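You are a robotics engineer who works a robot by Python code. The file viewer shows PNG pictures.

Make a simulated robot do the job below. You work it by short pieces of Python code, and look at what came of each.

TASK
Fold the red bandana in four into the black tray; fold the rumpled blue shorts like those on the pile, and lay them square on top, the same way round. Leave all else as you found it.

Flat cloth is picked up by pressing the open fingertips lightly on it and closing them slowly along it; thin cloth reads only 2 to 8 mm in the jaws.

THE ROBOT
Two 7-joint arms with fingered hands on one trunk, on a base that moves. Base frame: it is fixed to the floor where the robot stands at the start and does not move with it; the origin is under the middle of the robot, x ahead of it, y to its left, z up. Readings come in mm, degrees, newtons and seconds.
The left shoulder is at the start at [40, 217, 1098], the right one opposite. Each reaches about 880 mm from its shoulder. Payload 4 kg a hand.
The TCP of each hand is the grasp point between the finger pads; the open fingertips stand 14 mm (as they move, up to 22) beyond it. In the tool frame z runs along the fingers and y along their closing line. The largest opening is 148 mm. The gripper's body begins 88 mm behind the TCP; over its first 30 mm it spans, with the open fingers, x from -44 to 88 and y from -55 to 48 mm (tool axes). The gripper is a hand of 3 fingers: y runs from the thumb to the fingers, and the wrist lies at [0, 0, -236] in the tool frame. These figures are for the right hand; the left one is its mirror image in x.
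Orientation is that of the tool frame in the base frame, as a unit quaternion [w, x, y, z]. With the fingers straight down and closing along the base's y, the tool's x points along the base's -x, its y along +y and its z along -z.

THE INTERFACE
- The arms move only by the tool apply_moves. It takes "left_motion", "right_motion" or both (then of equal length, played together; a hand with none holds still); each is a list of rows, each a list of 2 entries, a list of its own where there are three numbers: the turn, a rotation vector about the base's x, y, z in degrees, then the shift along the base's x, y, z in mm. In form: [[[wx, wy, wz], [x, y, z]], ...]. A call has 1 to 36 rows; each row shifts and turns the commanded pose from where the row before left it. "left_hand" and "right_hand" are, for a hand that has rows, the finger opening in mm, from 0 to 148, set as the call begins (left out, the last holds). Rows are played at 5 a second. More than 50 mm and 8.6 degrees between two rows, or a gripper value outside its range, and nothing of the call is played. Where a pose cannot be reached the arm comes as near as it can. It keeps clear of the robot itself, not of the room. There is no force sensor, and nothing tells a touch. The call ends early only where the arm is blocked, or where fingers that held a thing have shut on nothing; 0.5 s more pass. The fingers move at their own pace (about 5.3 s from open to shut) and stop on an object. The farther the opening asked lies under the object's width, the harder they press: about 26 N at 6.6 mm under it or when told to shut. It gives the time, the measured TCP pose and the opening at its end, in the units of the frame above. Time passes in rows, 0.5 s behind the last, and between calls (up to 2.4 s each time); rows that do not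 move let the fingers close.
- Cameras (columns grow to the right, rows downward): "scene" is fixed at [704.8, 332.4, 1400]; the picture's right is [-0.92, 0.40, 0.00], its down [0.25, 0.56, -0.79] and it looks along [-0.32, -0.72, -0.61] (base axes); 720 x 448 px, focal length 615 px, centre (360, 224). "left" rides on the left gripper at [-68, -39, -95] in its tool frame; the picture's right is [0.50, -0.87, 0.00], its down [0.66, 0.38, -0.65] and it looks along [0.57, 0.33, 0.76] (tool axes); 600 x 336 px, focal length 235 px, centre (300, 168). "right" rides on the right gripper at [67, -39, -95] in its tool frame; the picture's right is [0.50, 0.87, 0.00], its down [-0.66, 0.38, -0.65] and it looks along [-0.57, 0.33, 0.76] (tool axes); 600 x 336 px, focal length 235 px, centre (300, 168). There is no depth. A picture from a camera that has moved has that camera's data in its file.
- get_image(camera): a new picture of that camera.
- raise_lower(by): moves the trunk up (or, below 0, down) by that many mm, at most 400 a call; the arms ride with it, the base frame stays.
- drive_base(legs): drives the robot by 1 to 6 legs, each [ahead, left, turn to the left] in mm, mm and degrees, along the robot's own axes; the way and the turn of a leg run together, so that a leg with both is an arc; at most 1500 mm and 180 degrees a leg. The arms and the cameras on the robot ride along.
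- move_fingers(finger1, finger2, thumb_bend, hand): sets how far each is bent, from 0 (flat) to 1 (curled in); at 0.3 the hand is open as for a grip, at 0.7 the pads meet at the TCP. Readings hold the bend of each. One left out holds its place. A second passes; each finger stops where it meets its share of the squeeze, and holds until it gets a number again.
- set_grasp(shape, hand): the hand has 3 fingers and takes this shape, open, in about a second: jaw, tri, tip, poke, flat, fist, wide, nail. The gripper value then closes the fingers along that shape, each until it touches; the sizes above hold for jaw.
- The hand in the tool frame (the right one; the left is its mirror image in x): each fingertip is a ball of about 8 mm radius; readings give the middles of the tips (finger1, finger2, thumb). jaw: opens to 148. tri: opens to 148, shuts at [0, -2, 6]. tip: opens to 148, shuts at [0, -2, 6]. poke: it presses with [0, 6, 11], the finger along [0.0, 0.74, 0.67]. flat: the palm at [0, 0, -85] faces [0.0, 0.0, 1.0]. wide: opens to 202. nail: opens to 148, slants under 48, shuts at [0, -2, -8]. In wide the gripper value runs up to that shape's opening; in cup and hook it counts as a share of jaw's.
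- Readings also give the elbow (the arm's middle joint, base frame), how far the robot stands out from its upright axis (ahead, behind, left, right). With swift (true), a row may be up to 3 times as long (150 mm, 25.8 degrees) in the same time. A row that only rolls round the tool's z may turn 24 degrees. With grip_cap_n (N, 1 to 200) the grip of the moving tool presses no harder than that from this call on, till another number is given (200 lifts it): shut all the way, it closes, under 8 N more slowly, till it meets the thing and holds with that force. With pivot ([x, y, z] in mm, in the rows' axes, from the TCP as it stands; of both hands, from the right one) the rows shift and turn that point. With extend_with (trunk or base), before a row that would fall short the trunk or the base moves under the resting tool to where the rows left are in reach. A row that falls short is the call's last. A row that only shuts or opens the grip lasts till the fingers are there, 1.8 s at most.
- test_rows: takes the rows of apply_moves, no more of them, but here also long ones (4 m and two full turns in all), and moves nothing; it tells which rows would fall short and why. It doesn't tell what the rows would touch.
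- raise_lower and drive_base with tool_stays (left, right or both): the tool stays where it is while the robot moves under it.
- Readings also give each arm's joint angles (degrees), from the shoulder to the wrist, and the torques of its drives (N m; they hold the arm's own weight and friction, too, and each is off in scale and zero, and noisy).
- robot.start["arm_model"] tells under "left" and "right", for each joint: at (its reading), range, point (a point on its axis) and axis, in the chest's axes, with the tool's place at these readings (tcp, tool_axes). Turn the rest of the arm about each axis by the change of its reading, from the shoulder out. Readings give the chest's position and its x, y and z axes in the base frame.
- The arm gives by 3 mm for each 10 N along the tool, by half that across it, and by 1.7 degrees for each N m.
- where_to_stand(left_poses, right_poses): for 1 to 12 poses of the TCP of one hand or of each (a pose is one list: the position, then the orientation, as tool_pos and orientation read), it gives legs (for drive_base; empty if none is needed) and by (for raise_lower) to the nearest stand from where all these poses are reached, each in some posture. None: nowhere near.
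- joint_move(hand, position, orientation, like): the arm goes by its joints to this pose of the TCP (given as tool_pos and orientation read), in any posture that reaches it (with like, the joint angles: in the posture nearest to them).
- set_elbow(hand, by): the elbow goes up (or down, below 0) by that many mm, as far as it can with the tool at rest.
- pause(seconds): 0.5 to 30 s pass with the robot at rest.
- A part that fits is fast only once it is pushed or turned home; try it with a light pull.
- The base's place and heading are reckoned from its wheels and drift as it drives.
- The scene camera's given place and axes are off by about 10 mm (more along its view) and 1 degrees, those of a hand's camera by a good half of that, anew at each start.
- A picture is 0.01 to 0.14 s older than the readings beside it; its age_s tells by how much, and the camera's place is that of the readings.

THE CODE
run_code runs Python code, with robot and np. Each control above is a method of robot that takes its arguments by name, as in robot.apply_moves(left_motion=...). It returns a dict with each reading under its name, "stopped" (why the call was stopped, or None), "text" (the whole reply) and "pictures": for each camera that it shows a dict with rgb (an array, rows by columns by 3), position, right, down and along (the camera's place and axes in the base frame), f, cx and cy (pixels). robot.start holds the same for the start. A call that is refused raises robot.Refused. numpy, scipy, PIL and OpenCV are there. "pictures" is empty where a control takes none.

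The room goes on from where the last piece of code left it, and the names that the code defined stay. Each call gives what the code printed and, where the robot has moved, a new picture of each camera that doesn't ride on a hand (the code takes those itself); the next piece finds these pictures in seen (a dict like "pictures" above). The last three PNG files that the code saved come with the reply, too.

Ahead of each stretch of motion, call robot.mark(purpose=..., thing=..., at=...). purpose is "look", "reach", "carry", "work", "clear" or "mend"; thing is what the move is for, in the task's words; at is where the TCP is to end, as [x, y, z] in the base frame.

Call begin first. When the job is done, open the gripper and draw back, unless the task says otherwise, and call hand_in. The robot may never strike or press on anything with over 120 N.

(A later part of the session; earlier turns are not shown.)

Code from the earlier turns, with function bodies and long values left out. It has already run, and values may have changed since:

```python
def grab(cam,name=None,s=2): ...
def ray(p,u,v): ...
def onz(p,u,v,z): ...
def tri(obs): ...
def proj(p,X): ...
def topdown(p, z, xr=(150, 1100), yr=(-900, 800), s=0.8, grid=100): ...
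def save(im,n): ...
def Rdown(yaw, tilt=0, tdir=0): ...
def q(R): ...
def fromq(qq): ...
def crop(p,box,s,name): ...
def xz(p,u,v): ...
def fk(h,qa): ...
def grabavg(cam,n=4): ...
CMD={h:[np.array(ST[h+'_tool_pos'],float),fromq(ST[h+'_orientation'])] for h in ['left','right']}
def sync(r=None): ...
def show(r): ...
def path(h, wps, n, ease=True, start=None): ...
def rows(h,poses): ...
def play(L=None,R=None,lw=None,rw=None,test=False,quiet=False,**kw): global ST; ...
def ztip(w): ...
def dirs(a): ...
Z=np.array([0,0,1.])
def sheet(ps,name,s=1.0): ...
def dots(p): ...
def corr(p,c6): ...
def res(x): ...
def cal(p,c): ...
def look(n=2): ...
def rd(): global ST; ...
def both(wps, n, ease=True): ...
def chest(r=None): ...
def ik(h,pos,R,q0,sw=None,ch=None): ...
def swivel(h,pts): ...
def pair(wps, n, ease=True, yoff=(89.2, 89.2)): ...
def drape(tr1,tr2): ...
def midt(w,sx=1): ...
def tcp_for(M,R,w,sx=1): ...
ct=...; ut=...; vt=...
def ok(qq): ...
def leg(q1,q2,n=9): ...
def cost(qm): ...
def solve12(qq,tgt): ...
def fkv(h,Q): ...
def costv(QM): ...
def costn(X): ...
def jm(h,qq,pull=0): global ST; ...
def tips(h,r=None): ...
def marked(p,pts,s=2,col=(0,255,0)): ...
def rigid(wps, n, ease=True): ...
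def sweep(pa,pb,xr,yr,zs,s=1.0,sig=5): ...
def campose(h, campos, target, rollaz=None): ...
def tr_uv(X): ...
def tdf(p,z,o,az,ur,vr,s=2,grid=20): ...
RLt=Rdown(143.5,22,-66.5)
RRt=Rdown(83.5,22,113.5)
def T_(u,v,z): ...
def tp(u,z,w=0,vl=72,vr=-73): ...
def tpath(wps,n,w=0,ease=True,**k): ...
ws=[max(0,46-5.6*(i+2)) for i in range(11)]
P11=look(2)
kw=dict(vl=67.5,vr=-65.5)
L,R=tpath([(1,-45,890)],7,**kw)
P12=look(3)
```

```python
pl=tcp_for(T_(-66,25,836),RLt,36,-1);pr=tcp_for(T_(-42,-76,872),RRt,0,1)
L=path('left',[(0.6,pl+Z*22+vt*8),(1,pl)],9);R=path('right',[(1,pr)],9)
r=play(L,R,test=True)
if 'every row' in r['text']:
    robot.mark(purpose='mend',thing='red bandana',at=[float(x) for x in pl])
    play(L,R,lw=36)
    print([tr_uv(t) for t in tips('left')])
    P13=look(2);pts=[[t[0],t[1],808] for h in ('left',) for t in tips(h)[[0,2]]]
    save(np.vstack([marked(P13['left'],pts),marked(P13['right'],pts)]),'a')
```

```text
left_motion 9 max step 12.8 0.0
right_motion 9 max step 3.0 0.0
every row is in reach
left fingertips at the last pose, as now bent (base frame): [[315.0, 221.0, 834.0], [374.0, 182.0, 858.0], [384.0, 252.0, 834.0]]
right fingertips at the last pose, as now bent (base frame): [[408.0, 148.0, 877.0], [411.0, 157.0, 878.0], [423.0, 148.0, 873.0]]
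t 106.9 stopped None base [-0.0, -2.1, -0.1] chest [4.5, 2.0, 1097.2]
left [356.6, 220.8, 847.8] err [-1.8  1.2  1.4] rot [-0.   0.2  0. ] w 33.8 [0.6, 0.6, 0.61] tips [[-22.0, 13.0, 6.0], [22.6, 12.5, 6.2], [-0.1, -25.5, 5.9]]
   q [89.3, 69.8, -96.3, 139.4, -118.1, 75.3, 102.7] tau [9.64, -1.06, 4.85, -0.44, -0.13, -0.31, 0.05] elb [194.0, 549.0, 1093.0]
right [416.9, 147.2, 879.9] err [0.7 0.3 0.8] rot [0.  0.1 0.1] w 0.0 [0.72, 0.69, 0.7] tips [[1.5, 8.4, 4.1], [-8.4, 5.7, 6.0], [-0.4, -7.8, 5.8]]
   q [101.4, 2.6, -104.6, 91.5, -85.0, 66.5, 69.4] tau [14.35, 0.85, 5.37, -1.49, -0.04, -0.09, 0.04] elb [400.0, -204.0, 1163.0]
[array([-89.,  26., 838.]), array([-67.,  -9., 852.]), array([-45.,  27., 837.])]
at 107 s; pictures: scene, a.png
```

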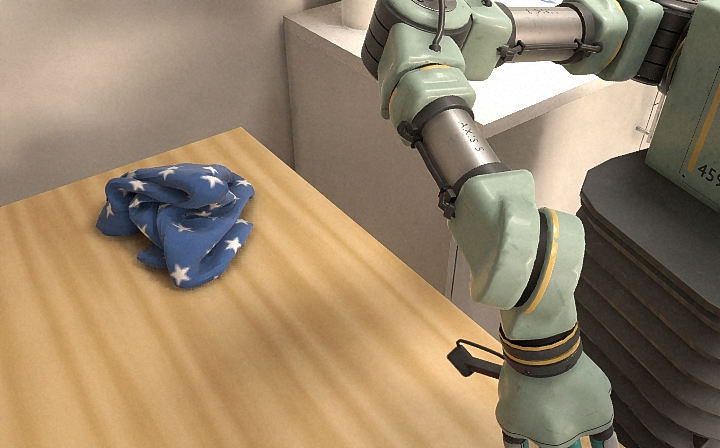

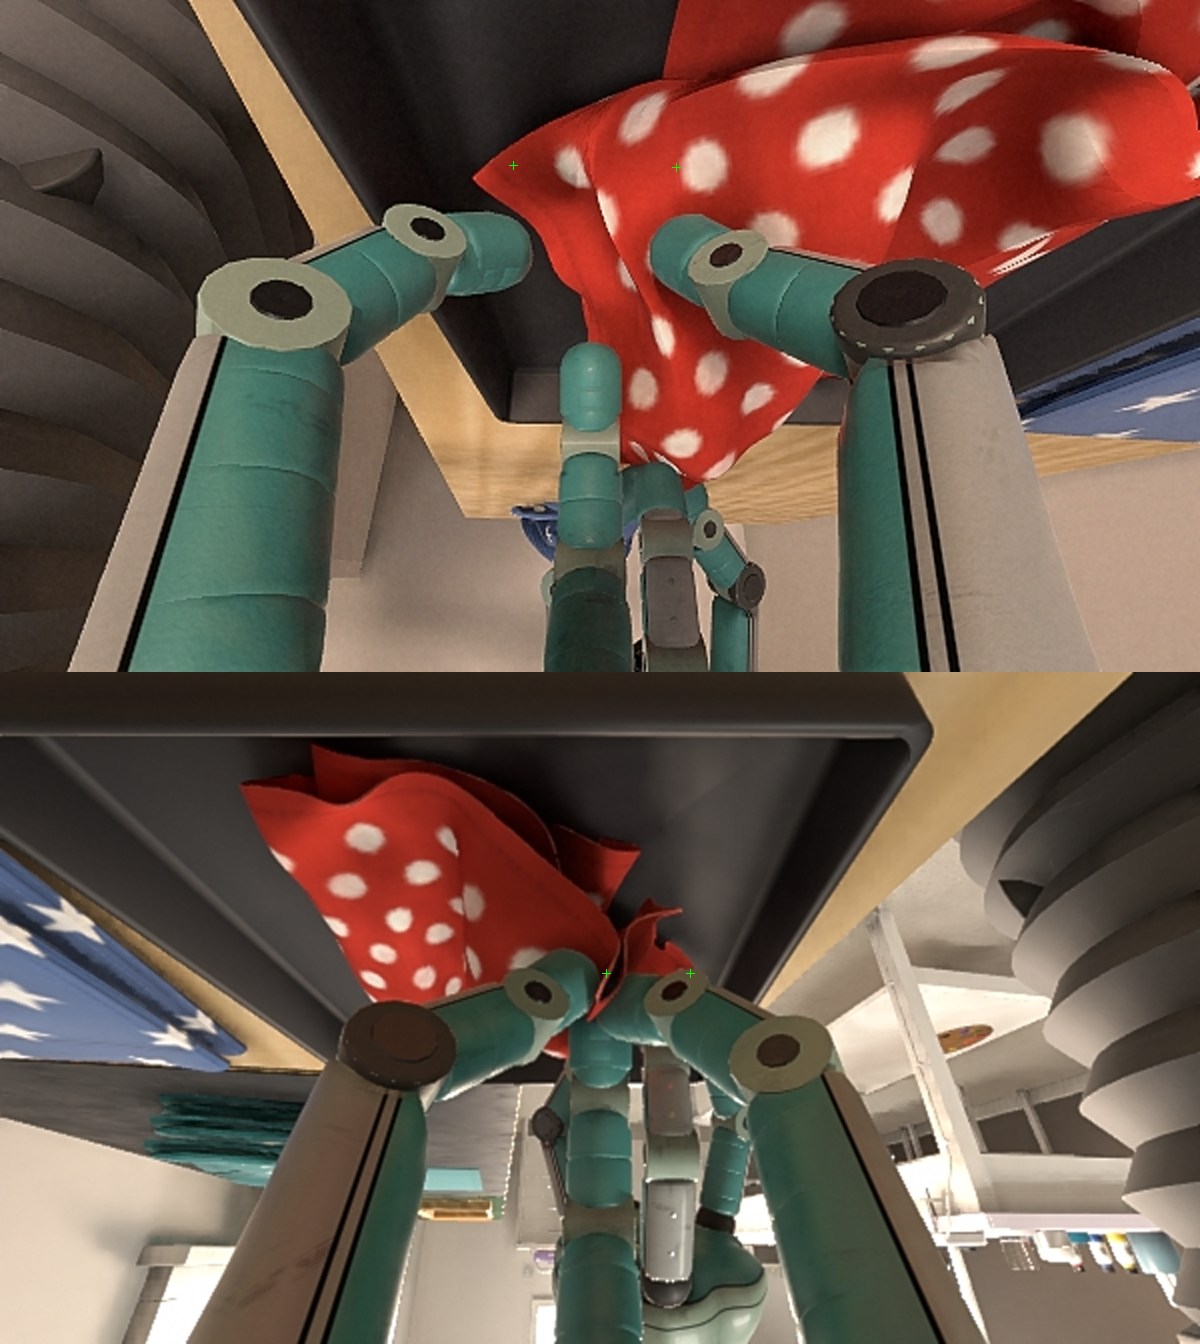

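```python
pl=tcp_for(T_(-63.5,25,815.5),RLt,36,-1);pr=tcp_for(T_(-42,-75,866),RRt,0,1)
play(path('left',[(1,pl)],4),path('right',[(1,pr)],4),quiet=True)
Pa=look(1)
ws=[max(0,36-5.6*(i+2)) for i in range(9)]
play([(tcp_for(T_(-63.5,24,815.5),RLt,w,-1),RLt) for w in ws],None,lw=0,grip_cap_n=16)
Pb=look(1)
L=path('left',[(1,tcp_for(T_(-45,52,895),RLt,0,-1))],7);R=path('right',[(1,tcp_for(T_(-42,-68,900),RRt,0,1))],7)
play(L,R)
P13=look(2);sheet([Pa['left'],Pb['left'],P13['left'],P13['right']],'a',1.3)
```

```text
t 110.4 stopped None base [-0.0, -2.1, -0.1] chest [4.3, 2.0, 1097.1]
left [356.4, 228.8, 823.7] err [-1.4  1.5  1.1] rot [0.1 0.1 0.1] w 0.0 [0.69, 0.68, 0.7] tips [[-6.4, 5.3, 6.9], [7.4, 5.8, 6.8], [-0.4, -5.6, 7.3]]
   q [86.9, 70.8, -99.2, 138.2, -120.5, 71.6, 102.1] tau [9.1, -0.32, 4.43, 0.12, -0.04, -0.06, 0.01] elb [188.0, 552.0, 1085.0]
right [416.1, 147.8, 873.9] err [ 0.3 -0.   0.8] rot [0.  0.1 0.1] w 0.0 [0.72, 0.69, 0.7] tips [[1.5, 8.4, 4.1], [-8.4, 5.7, 6.0], [-0.4, -7.8, 5.8]]
   q [100.8, 2.4, -104.9, 91.6, -85.4, 66.0, 69.8] tau [14.96, 0.39, 5.53, -1.54, -0.09, -0.1, 0.03] elb [401.0, -203.0, 1159.0]
t 112.7 stopped None base [-0.0, -2.1, -0.1] chest [4.4, 2.2, 1097.1]
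left [362.3, 260.9, 902.4] err [-1.3  0.5  0.3] rot [-0.   0.2  0. ] w 0.0 [0.68, 0.68, 0.7] tips [[-6.7, 6.9, 7.3], [7.6, 5.7, 7.6], [-0.4, -5.6, 7.3]]
   q [97.0, 76.0, -92.0, 135.5, -106.9, 83.5, 88.7] tau [9.44, -0.91, 5.0, -1.22, 0.05, 0.3, -0.02] elb [157.0, 564.0, 1111.0]
right [413.0, 154.6, 907.4] err [-0.   0.4  0.3] rot [-0.   0.2  0.3] w 0.0 [0.72, 0.69, 0.7] tips [[1.5, 8.4, 4.1], [-8.4, 5.7, 6.0], [-0.4, -7.8, 5.8]]
   q [103.9, 1.9, -102.6, 91.0, -83.3, 68.9, 69.0] tau [15.01, 1.56, 4.72, -1.99, -0.32, 0.2, 0.06] elb [397.0, -199.0, 1179.0]
at 113 s; pictures: scene, a.png
```

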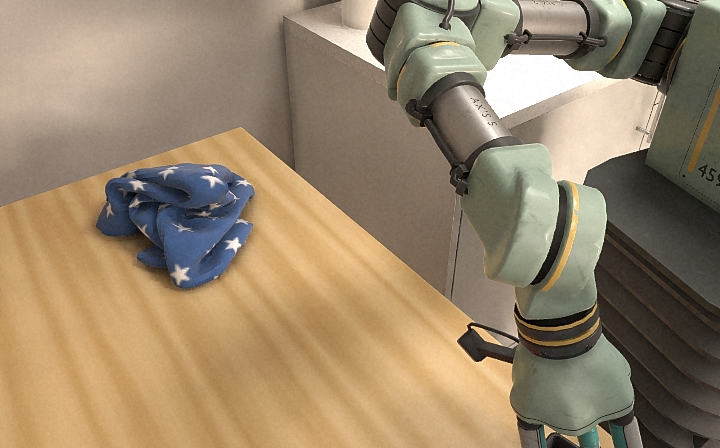

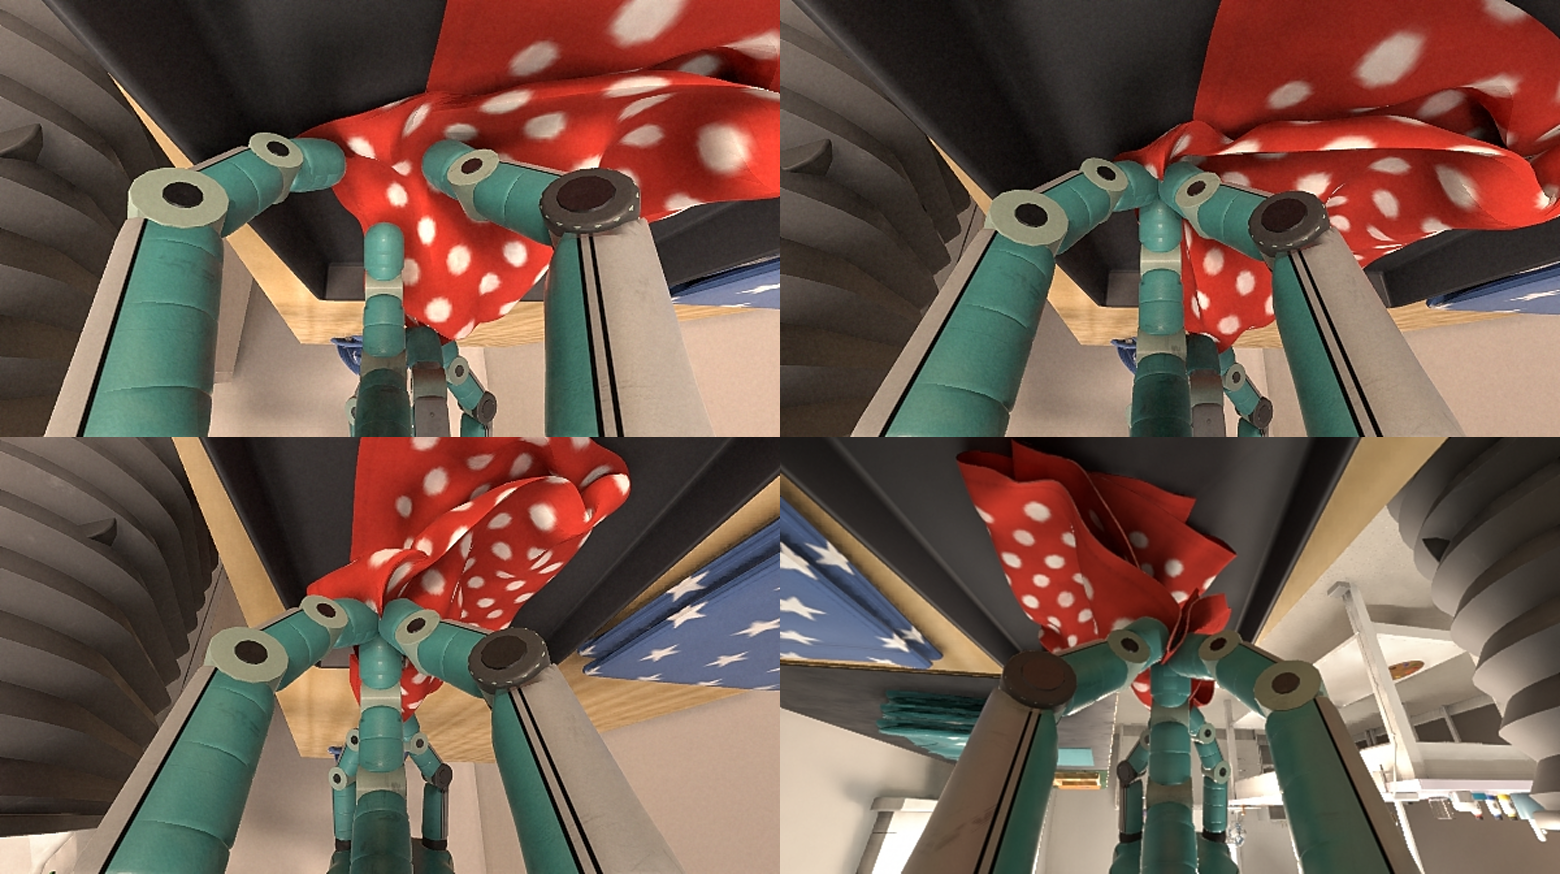

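```python
kw=dict(vl=56,vr=-62)
L,R=tpath([(0.35,0,990),(0.7,-20,1085),(1,-75,1128)],20,**kw)
r=play(L,R,test=True)
if 'every row' in r['text']:
    robot.mark(purpose='mend',thing='red bandana',at=[float(x) for x in L[-1][0]])
    play(L,R)
    P14=look(2);sheet([P14['left'],P14['right']],'a',1.3)
```

```text
left_motion 20 max step 19.3 0.0
right_motion 20 max step 19.3 0.0
every row is in reach
left fingertips at the last pose, as now bent (base frame): [[324.0, 249.0, 1129.0], [337.0, 242.0, 1133.0], [338.0, 255.0, 1129.0]]
right fingertips at the last pose, as now bent (base frame): [[372.0, 148.0, 1133.0], [375.0, 157.0, 1134.0], [388.0, 148.0, 1129.0]]
t 117.4 stopped None base [-0.0, -2.1, -0.1] chest [3.9, 2.0, 1097.4]
left [333.7, 253.5, 1136.0] err [-0.8  1.4  0.9] rot [0.1 0.1 0.1] w 0.0 [0.68, 0.68, 0.7] tips [[-6.7, 6.9, 7.3], [8.0, 5.9, 7.5], [-0.4, -5.6, 7.3]]
   q [127.8, 65.9, -80.1, 120.1, -90.5, 118.3, 79.4] tau [9.57, -6.87, 4.24, -3.6, 0.1, 0.13, -0.01] elb [176.0, 538.0, 1210.0]
right [381.2, 147.3, 1135.4] err [0.8 0.7 0.3] rot [0.  0.1 0.2] w 0.0 [0.72, 0.69, 0.7] tips [[1.5, 8.4, 4.1], [-8.4, 5.7, 6.0], [-0.4, -7.8, 5.8]]
   q [125.2, 2.4, -90.8, 80.4, -70.8, 93.0, 57.6] tau [12.96, 3.57, 4.06, -3.14, -0.17, 0.17, 0.04] elb [339.0, -202.0, 1309.0]
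at 119 s; pictures: scene, a.png
```

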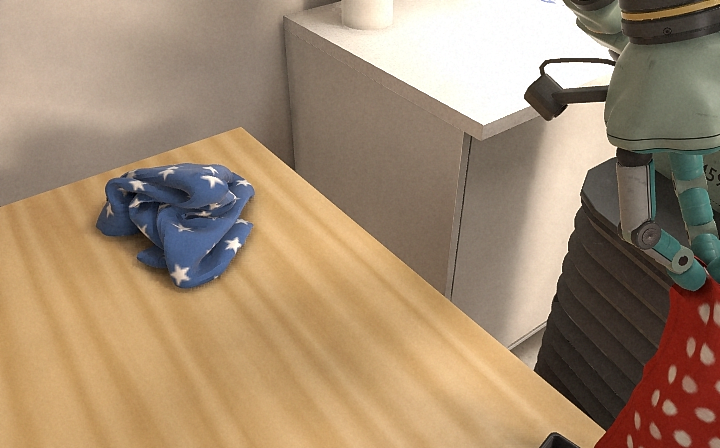

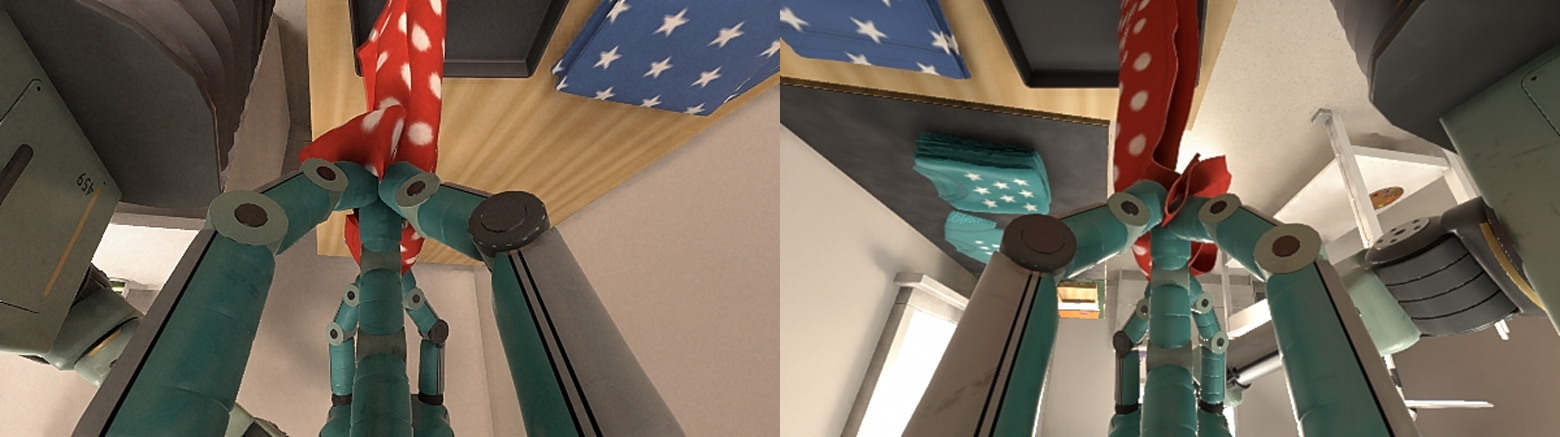

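```python
L,R=tpath([(0.14,-92,1112),(0.28,-68,1088),(0.44,-28,1058),(0.7,35,998),(1,100,925)],22,**kw)
r=play(L,R,test=True)
if 'every row' in r['text']:
    robot.mark(purpose='work',thing='red bandana',at=[float(x) for x in L[-1][0]])
    play(L,R)
    P14=look(2);sheet([P14['left'],P14['right']],'a',1.3)
    save(np.hstack([tdf(P14[c],808,ct,23.5,(-140,130),(-130,140),2.8) for c in ('left','right')]),'b')
```

```text
left_motion 22 max step 19.5 0.0
right_motion 22 max step 19.5 0.0
every row is in reach
left fingertips at the last pose, as now bent (base frame): [[485.0, 319.0, 926.0], [497.0, 312.0, 931.0], [498.0, 325.0, 926.0]]
right fingertips at the last pose, as now bent (base frame): [[533.0, 217.0, 930.0], [536.0, 226.0, 931.0], [548.0, 218.0, 926.0]]
t 124.0 stopped None base [-0.0, -2.1, -0.1] chest [5.0, 3.0, 1096.9]
left [493.5, 323.3, 932.9] err [-1.5  1.4  0.8] rot [-0.   0.2  0. ] w 0.0 [0.68, 0.68, 0.7] tips [[-6.7, 6.9, 7.3], [8.0, 5.9, 7.5], [-0.4, -5.6, 7.3]]
   q [100.1, 66.2, -92.9, 102.0, -100.7, 91.3, 61.5] tau [12.73, -2.68, 6.24, -1.22, -0.07, 0.01, 0.07] elb [212.0, 539.0, 1127.0]
right [543.7, 218.2, 933.3] err [2.9 1.8 1.2] rot [-0.   0.2  0.2] w 0.0 [0.72, 0.69, 0.7] tips [[1.5, 8.4, 4.1], [-8.4, 5.7, 6.0], [-0.4, -7.8, 5.8]]
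   q [99.5, -23.3, -106.1, 23.7, -77.9, 98.4, 20.5] tau [15.61, 1.6, 0.76, -2.67, -0.31, 0.12, 0.01] elb [361.0, -46.0, 1143.0]
at 124 s; pictures: scene, a.png, b.png
```

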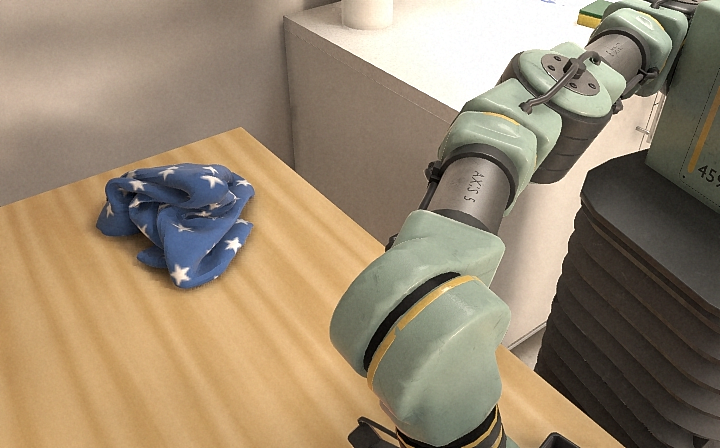

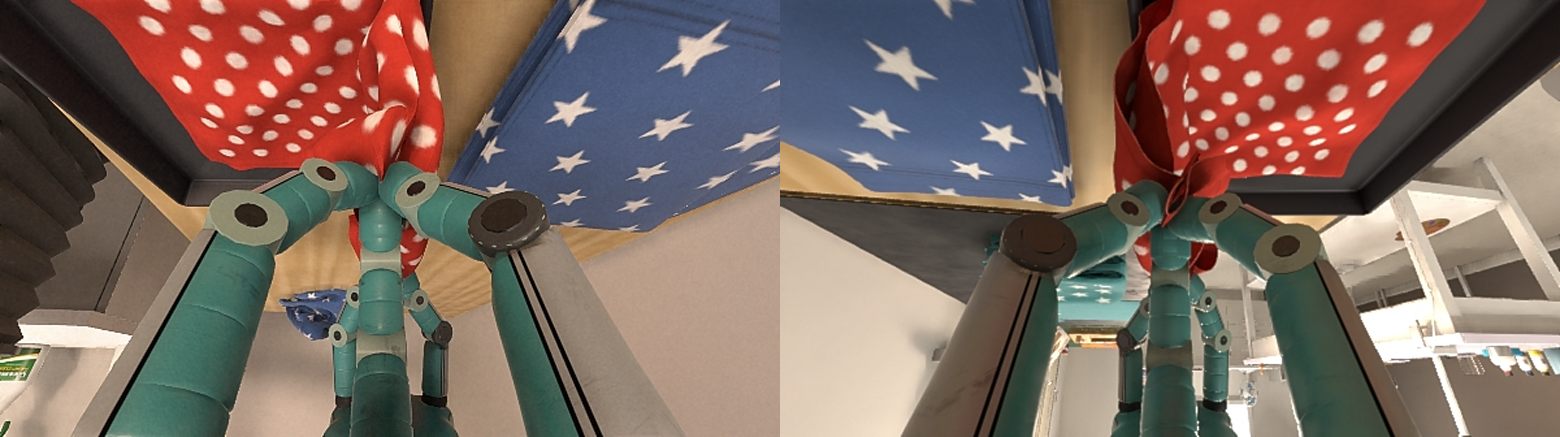

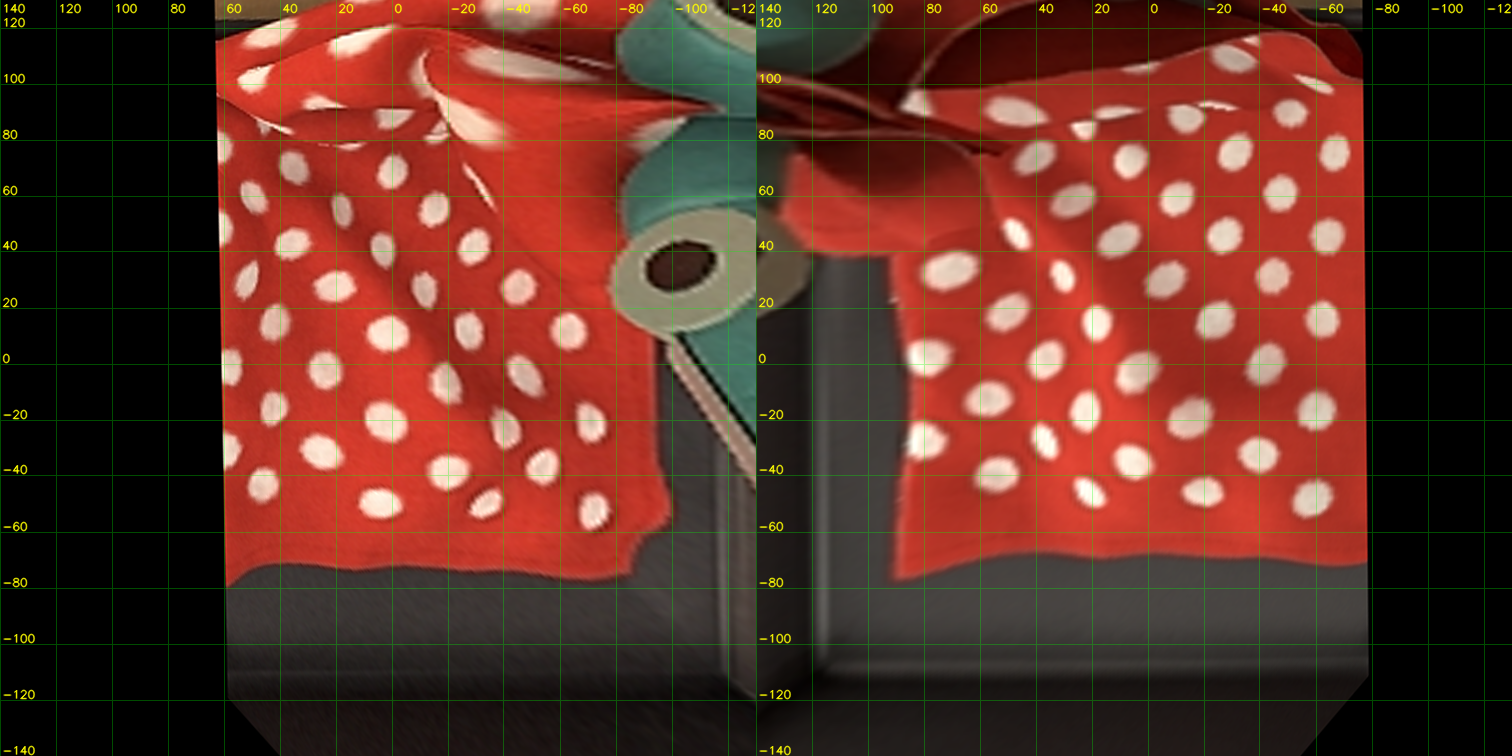

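```python
kw=dict(vl=57,vr=-61)
L,R=tpath([(0.25,80,900),(0.55,38,878),(0.82,2,850),(1,-7,830)],14,**kw)
r=play(L,R,test=True)
if 'every row' in r['text']:
    robot.mark(purpose='work',thing='red bandana',at=[float(x) for x in L[-1][0]])
    play(L,R)
    P15=look(2);save(np.vstack([marked(P15['left'],[T_(-73,88,808)]),marked(P15['right'],[T_(-73,-85,808)])]),'a')
```

```text
left_motion 14 max step 16.2 0.0
right_motion 14 max step 16.2 0.0
every row is in reach
left fingertips at the last pose, as now bent (base frame): [[386.0, 277.0, 831.0], [399.0, 270.0, 836.0], [400.0, 283.0, 831.0]]
right fingertips at the last pose, as now bent (base frame): [[434.0, 176.0, 835.0], [437.0, 185.0, 836.0], [450.0, 176.0, 831.0]]
t 127.3 stopped None base [-0.0, -2.1, -0.1] chest [4.6, 2.4, 1098.5]
left [395.5, 281.2, 838.1] err [-0.9  1.1  1. ] rot [0.1 0.1 0. ] w 0.0 [0.68, 0.68, 0.7] tips [[-6.7, 6.9, 7.3], [8.0, 5.9, 7.5], [-0.4, -5.6, 7.3]]
   q [88.9, 74.7, -97.1, 127.0, -110.1, 73.5, 84.0] tau [9.42, 0.33, 5.21, -0.45, -0.1, -0.04, 0.04] elb [165.0, 561.0, 1093.0]
right [443.0, 174.8, 838.1] err [0.7 0.2 1. ] rot [0.  0.1 0.1] w 0.0 [0.72, 0.69, 0.7] tips [[1.5, 8.4, 4.1], [-8.4, 5.7, 6.0], [-0.4, -7.8, 5.8]]
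   q [94.7, -2.5, -104.6, 80.0, -87.6, 68.2, 63.3] tau [14.9, 1.12, 4.56, -1.03, -0.29, 0.07, 0.07] elb [403.0, -171.0, 1122.0]
at 127 s; pictures: scene, a.png
```

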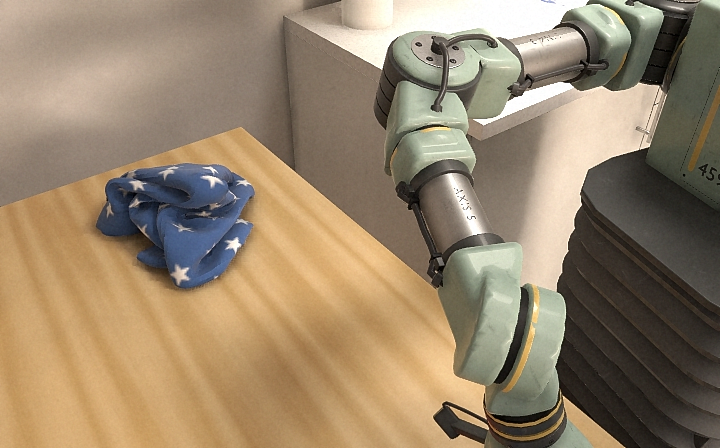

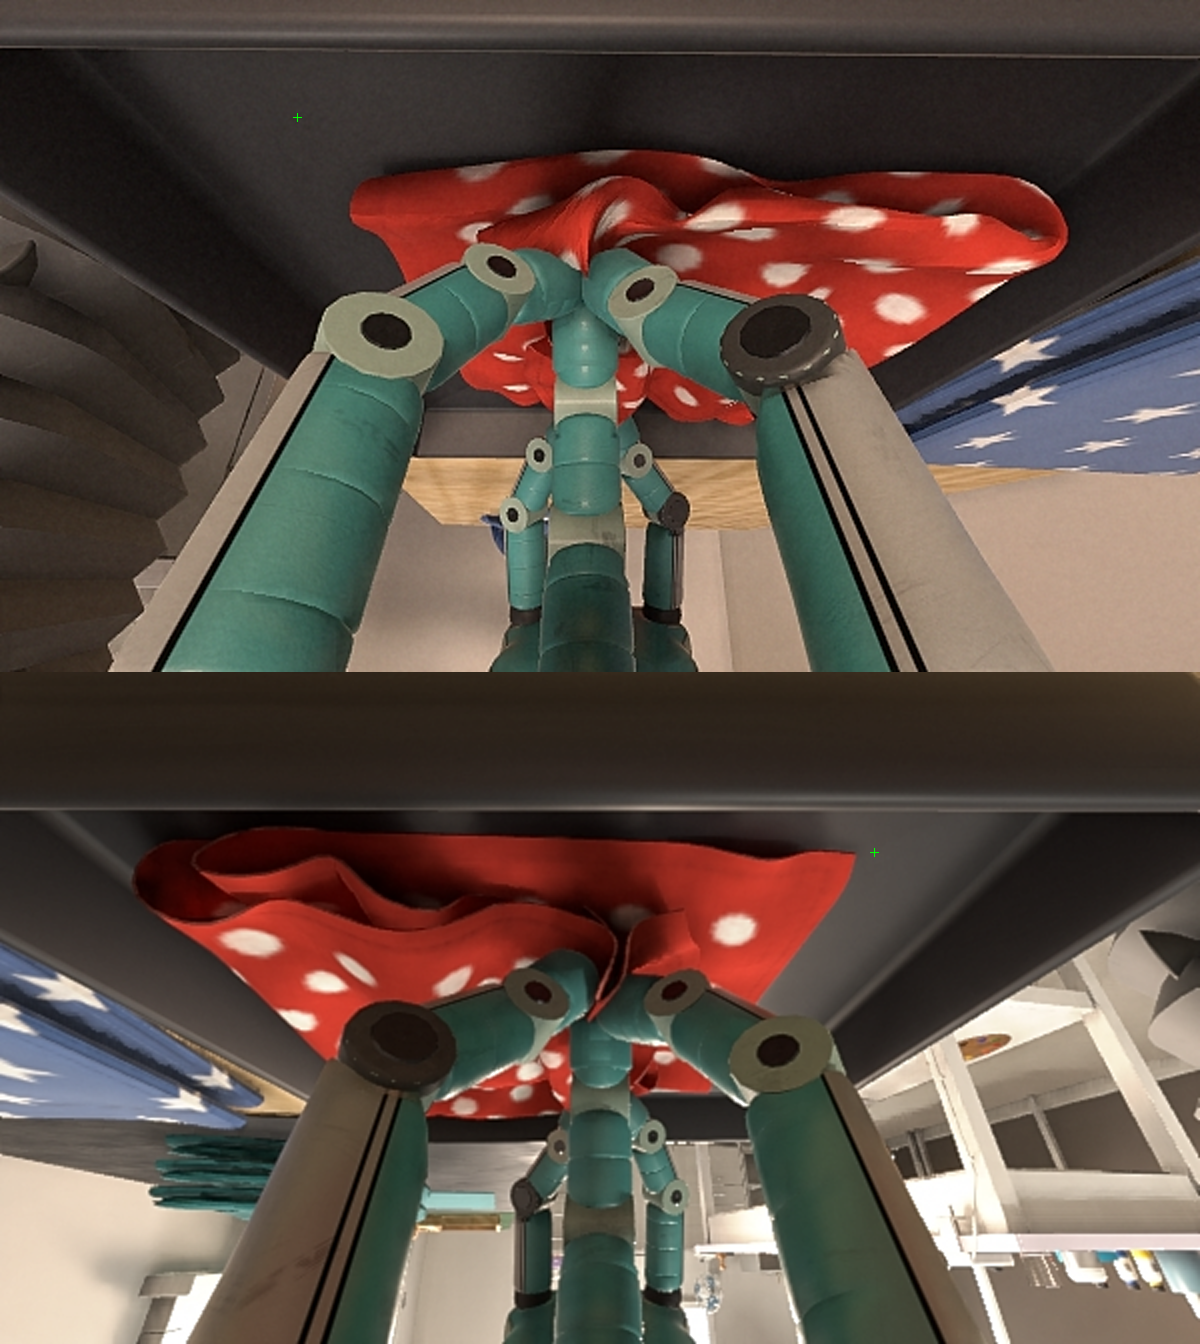

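```python
L,R=tpath([(0.6,-17,826),(1,-19,816)],5,**kw)
play(L,R)
Pa=look(1)
ws=[min(46,5.6*(i+1.5)) for i in range(10)]
Ls=[(tp(-19-0.433*w,816,w,**kw)[0],RLt) for w in ws];Rs=[(tp(-19-0.433*w,816,w,**kw)[1],RRt) for w in ws]
play(Ls,Rs,lw=46,rw=46)
Pb=look(1)
robot.mark(purpose='clear',thing='red bandana',at=[float(x) for x in CMD['left'][0]+Z*110+vt*40])
L=path('left',[(0.4,CMD['left'][0]+Z*45+vt*5),(1,CMD['left'][0]+Z*110+vt*50+ut*20,Rdown(143.5,5,-66.5))],10)
R=path('right',[(0.4,CMD['right'][0]+Z*45-vt*5),(1,CMD['right'][0]+Z*110-vt*50+ut*20,Rdown(83.5,5,113.5))],10)
play(L,R,lw=80,rw=80)
P16=look(3);sheet([Pa['left'],Pa['right'],Pb['left'],Pb['right']],'a',1.3)
save(np.vstack([marked(P16['left'],[ct]),marked(P16['right'],[ct])]),'b')
save(np.hstack([tdf(P16[c],815,ct,23.5,(-140,130),(-130,140),2.8) for c in ('left','right')]),'c')
```

```text
t 128.8 stopped None base [-0.0, -2.1, -0.1] chest [4.2, 2.3, 1098.5]
left [384.3, 276.2, 824.6] err [-1.1  0.8  1.5] rot [0.1 0.1 0.1] w 0.0 [0.69, 0.68, 0.7] tips [[-6.7, 6.9, 7.3], [7.4, 6.5, 7.3], [-0.4, -5.6, 7.3]]
   q [86.6, 75.0, -97.6, 129.2, -112.6, 71.4, 86.9] tau [8.69, 0.76, 4.65, -0.34, -0.01, 0.14, -0.05] elb [163.0, 562.0, 1088.0]
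right [431.7, 170.0, 825.0] err [0.4 0.2 1.9] rot [0.1 0.  0.1] w 0.0 [0.72, 0.69, 0.7] tips [[1.5, 8.4, 4.1], [-8.4, 5.7, 6.0], [-0.4, -7.8, 5.8]]
   q [93.8, -1.6, -105.5, 83.3, -89.3, 65.9, 66.6] tau [13.81, 0.91, 3.58, -1.03, -0.38, 0.29, 0.05] elb [404.0, -177.0, 1115.0]
t 131.5 stopped None base [-0.0, -2.1, -0.1] chest [4.3, 2.3, 1098.5]
left [370.5, 258.5, 828.2] err [-0.9  0.9  0.8] rot [0.1 0.1 0.1] w 46.5 [0.58, 0.58, 0.57] tips [[-26.6, 15.2, 6.3], [25.4, 14.6, 6.1], [0.3, -30.5, 5.7]]
   q [86.3, 74.2, -97.0, 133.5, -115.4, 72.2, 92.4] tau [9.67, 0.21, 5.39, -0.13, 0.05, -0.36, -0.01] elb [167.0, 560.0, 1087.0]
right [409.6, 171.4, 828.8] err [ 0.8 -0.3  1.4] rot [0.  0.1 0.1] w 46.7 [0.57, 0.58, 0.57] tips [[26.8, 15.9, 6.4], [-27.3, 15.5, 5.7], [0.4, -31.4, 5.8]]
   q [94.7, -1.3, -105.5, 88.4, -91.1, 64.4, 72.4] tau [14.55, -0.15, 5.44, -0.6, -0.01, -0.14, 0.04] elb [404.0, -179.0, 1121.0]
t 134.1 stopped None base [-0.0, -2.1, -0.1] chest [4.5, 2.3, 1097.5]
left [368.7, 312.5, 938.5] err [-1.1  1.   1.1] rot [-0.1 -0.1  0.2] w 80.8 [0.49, 0.48, 0.48] tips [[-40.8, 23.5, 5.8], [41.6, 24.5, 6.0], [-0.1, -48.2, 6.3]]
   q [109.8, 69.8, -97.2, 128.3, -112.3, 109.1, 77.1] tau [11.09, -4.78, 5.15, -1.93, -0.11, 0.09, -0.02] elb [186.0, 549.0, 1147.0]
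right [448.2, 133.9, 938.1] err [1.1 0.1 0.7] rot [0.1 0.3 0. ] w 80.8 [0.49, 0.48, 0.48] tips [[41.1, 24.3, 6.0], [-42.3, 23.7, 5.7], [-0.1, -47.8, 6.3]]
   q [112.5, -5.7, -106.8, 80.3, -85.8, 85.6, 60.3] tau [14.8, 2.66, 4.44, -2.76, -0.15, 0.14, 0.04] elb [376.0, -152.0, 1228.0]
at 134 s; pictures: scene, a.png, b.png, c.png
```

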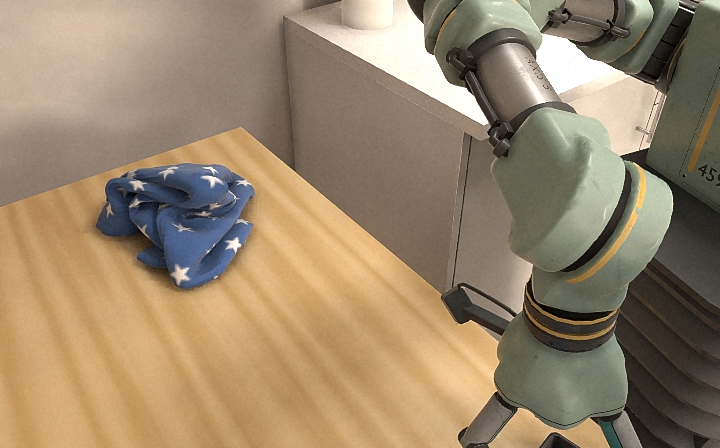

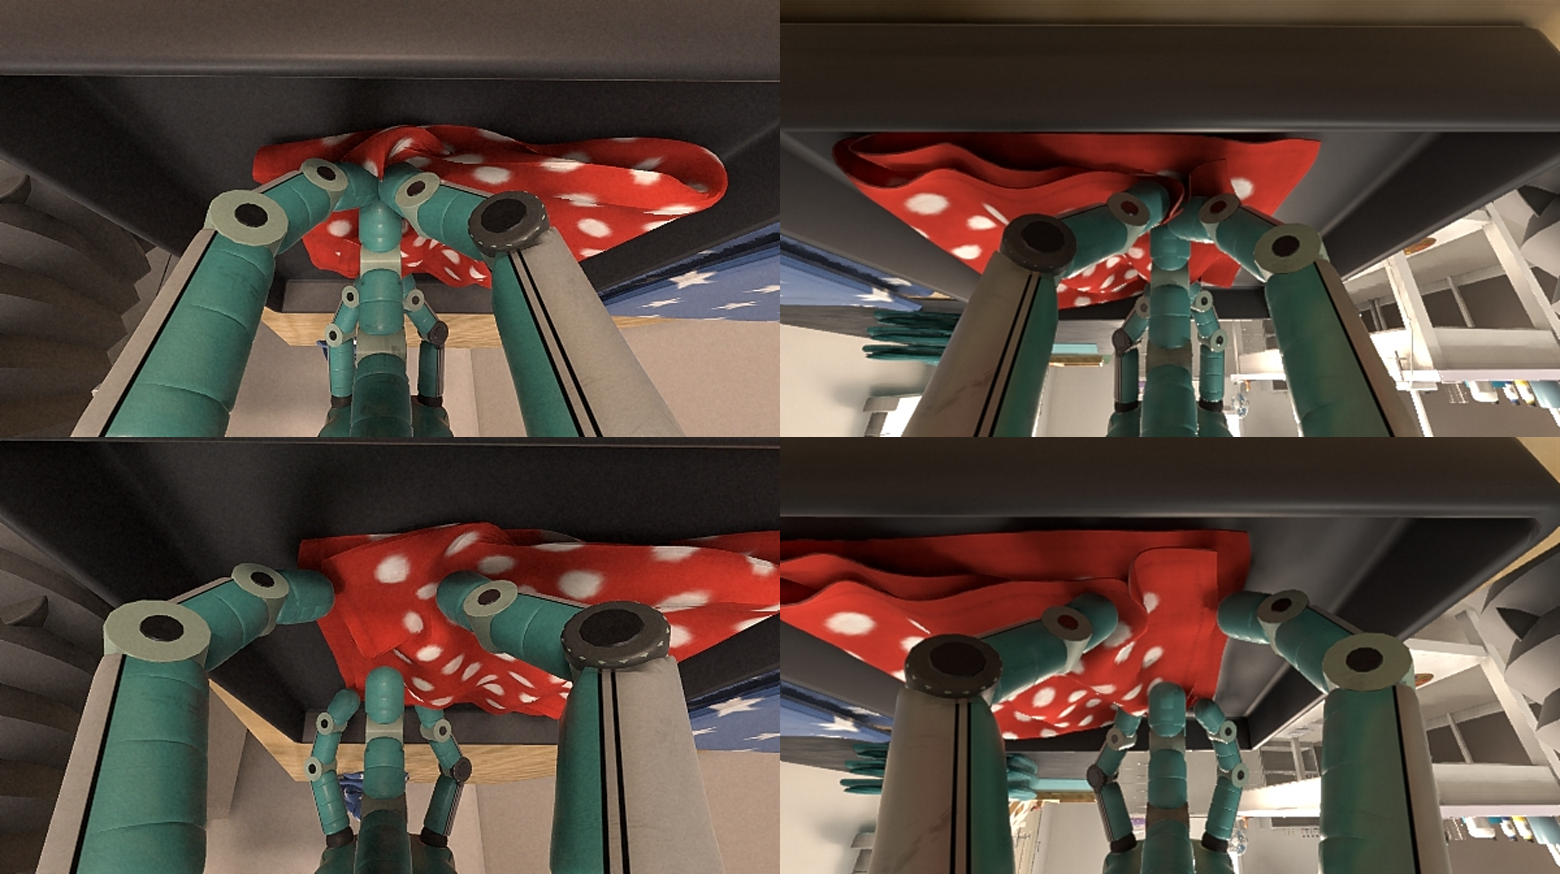

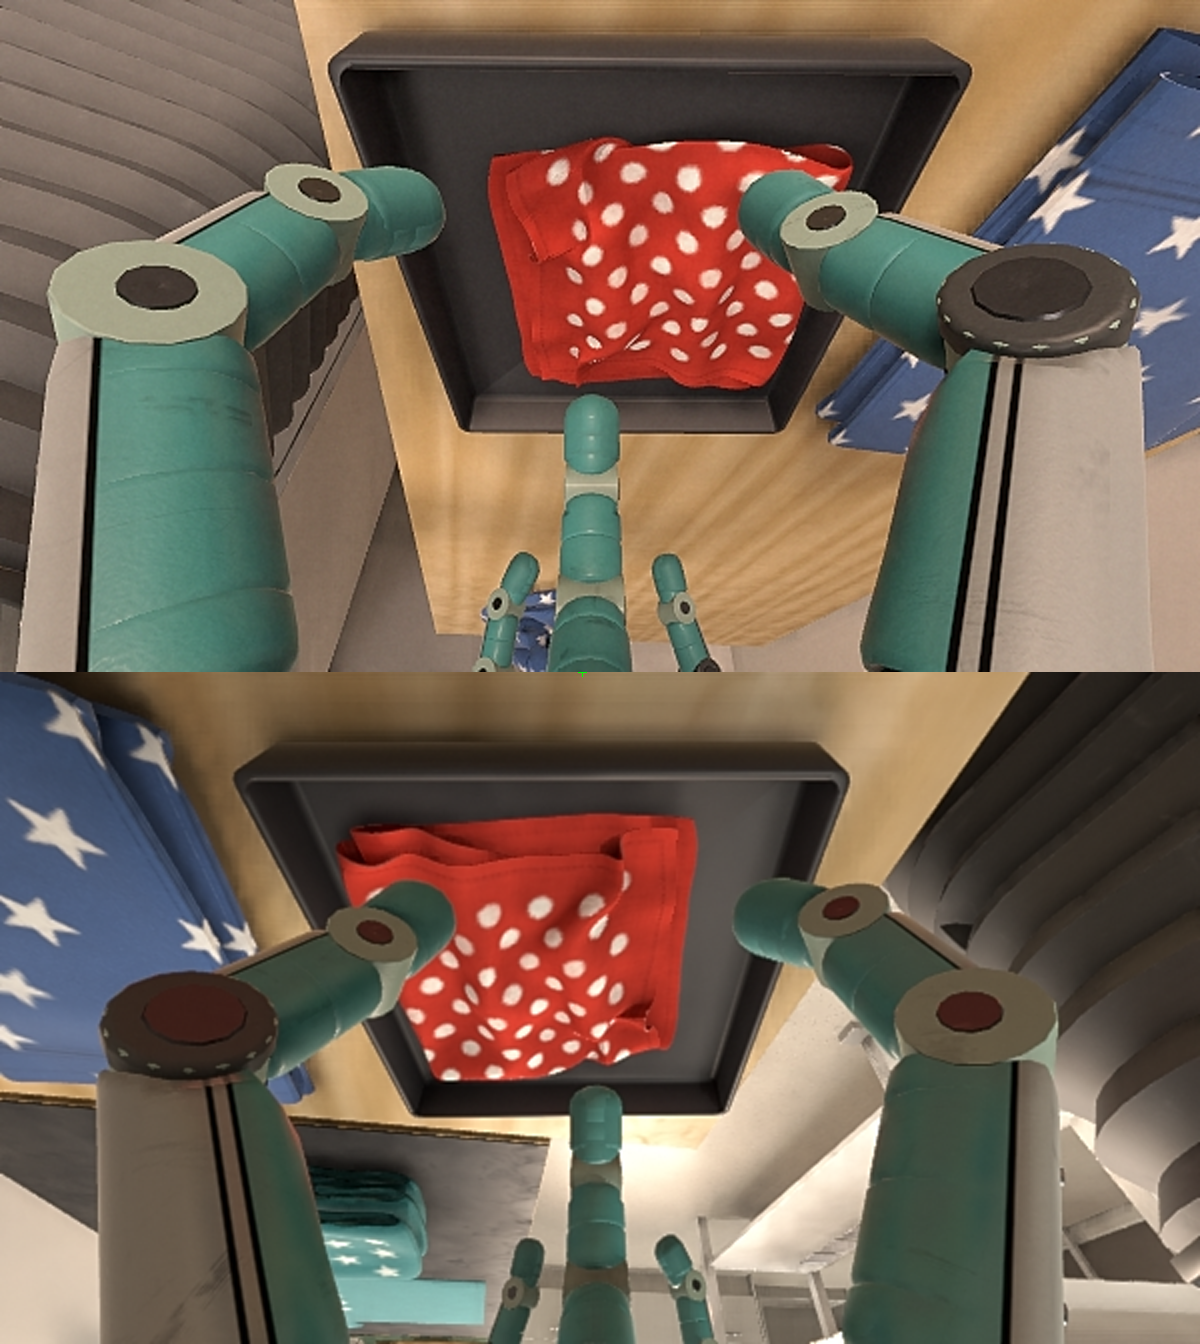

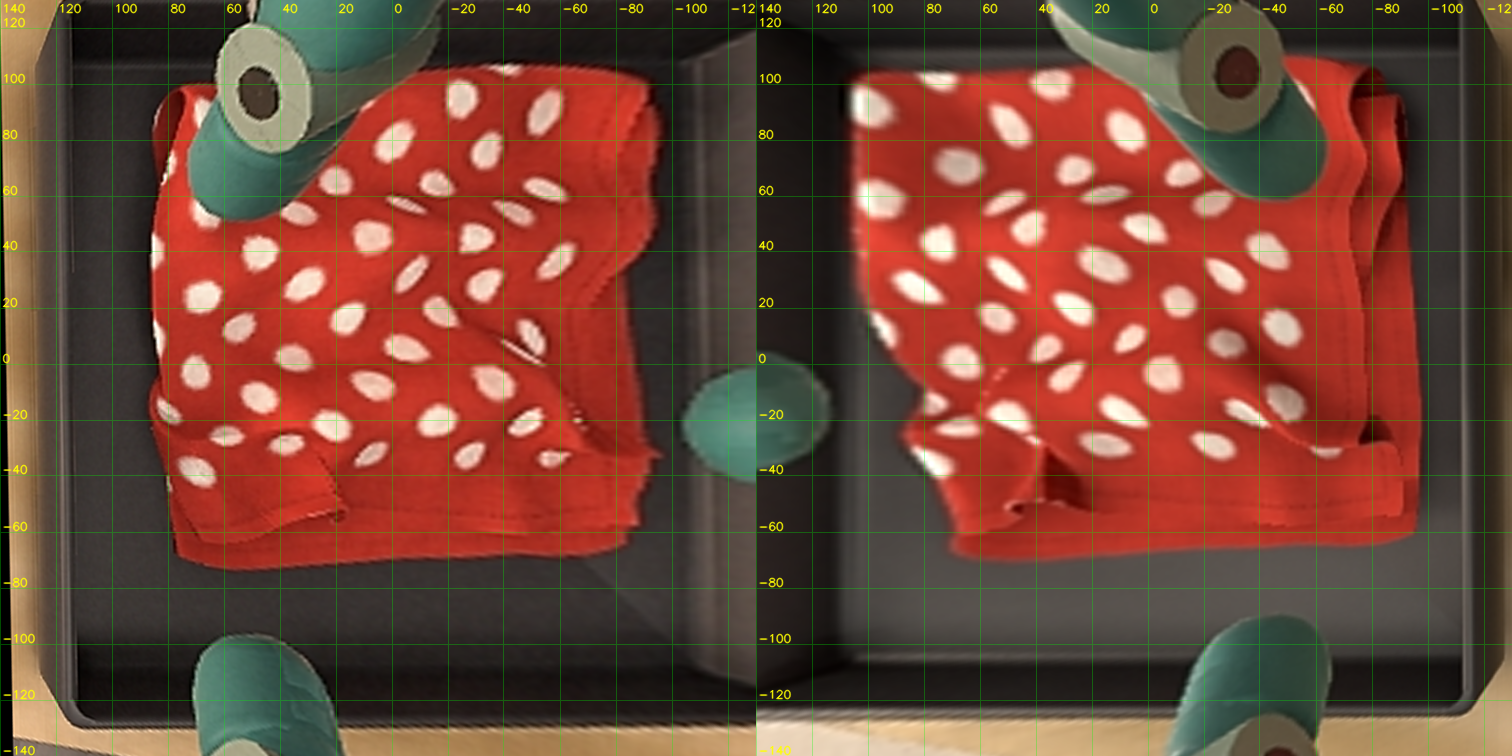

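```python
L=path('left',[(1,[590,250,1050],Rdown(222,5,12))],15)
R=path('right',[(1,[600,-40,1000],Rdown(50,12,70))],15)
r=play(L,R,test=True)
if 'every row' in r['text']:
    robot.mark(purpose='look',thing='the pile of shorts',at=[590,250,1050])
    play(L,R,lw=140,rw=120)
    P17=look(5)
    save(np.vstack([marked(P17['left'],[ct]),marked(P17['right'],[ct])]),'a')
    save(np.hstack([topdown(P17[c],830,(520,950),(100,520),1.8,50) for c in ('left','right')]),'b')
```

```text
left_motion 15 max step 21.6 6.7
right_motion 15 max step 20.4 2.9
every row is in reach
left fingertips at the last pose, as now bent (base frame): [[575.0, 206.0, 1043.0], [637.0, 260.0, 1050.0], [557.0, 287.0, 1043.0]]
right fingertips at the last pose, as now bent (base frame): [[557.0, -54.0, 989.0], [609.0, 8.0, 1005.0], [638.0, -69.0, 991.0]]
t 137.6 stopped None base [-0.0, -2.1, -0.1] chest [5.9, 0.6, 1097.9]
left [589.0, 250.0, 1050.8] err [-1.   0.   0.8] rot [-0.2  0.1 -0. ] w 140.8 [0.32, 0.32, 0.32] tips [[-68.2, 38.3, 6.2], [66.6, 38.1, 5.7], [0.3, -77.7, 5.6]]
   q [113.4, 33.7, -96.5, 72.3, -119.6, 122.4, 128.3] tau [19.23, -3.31, 5.46, -2.14, -0.14, 0.02, 0.04] elb [335.0, 394.0, 1223.0]
right [601.0, -40.0, 1000.5] err [1.  0.  0.5] rot [-0.2  0.  -0.1] w 117.0 [0.38, 0.38, 0.39] tips [[59.4, 33.7, 5.7], [-58.6, 33.8, 6.7], [-0.5, -68.8, 5.8]]
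   q [114.5, 13.8, -110.9, 67.6, -84.8, 89.6, 61.5] tau [16.94, 0.13, 4.19, -2.85, -0.15, 0.04, 0.08] elb [373.0, -277.0, 1239.0]
at 138 s; pictures: scene, a.png, b.png
```

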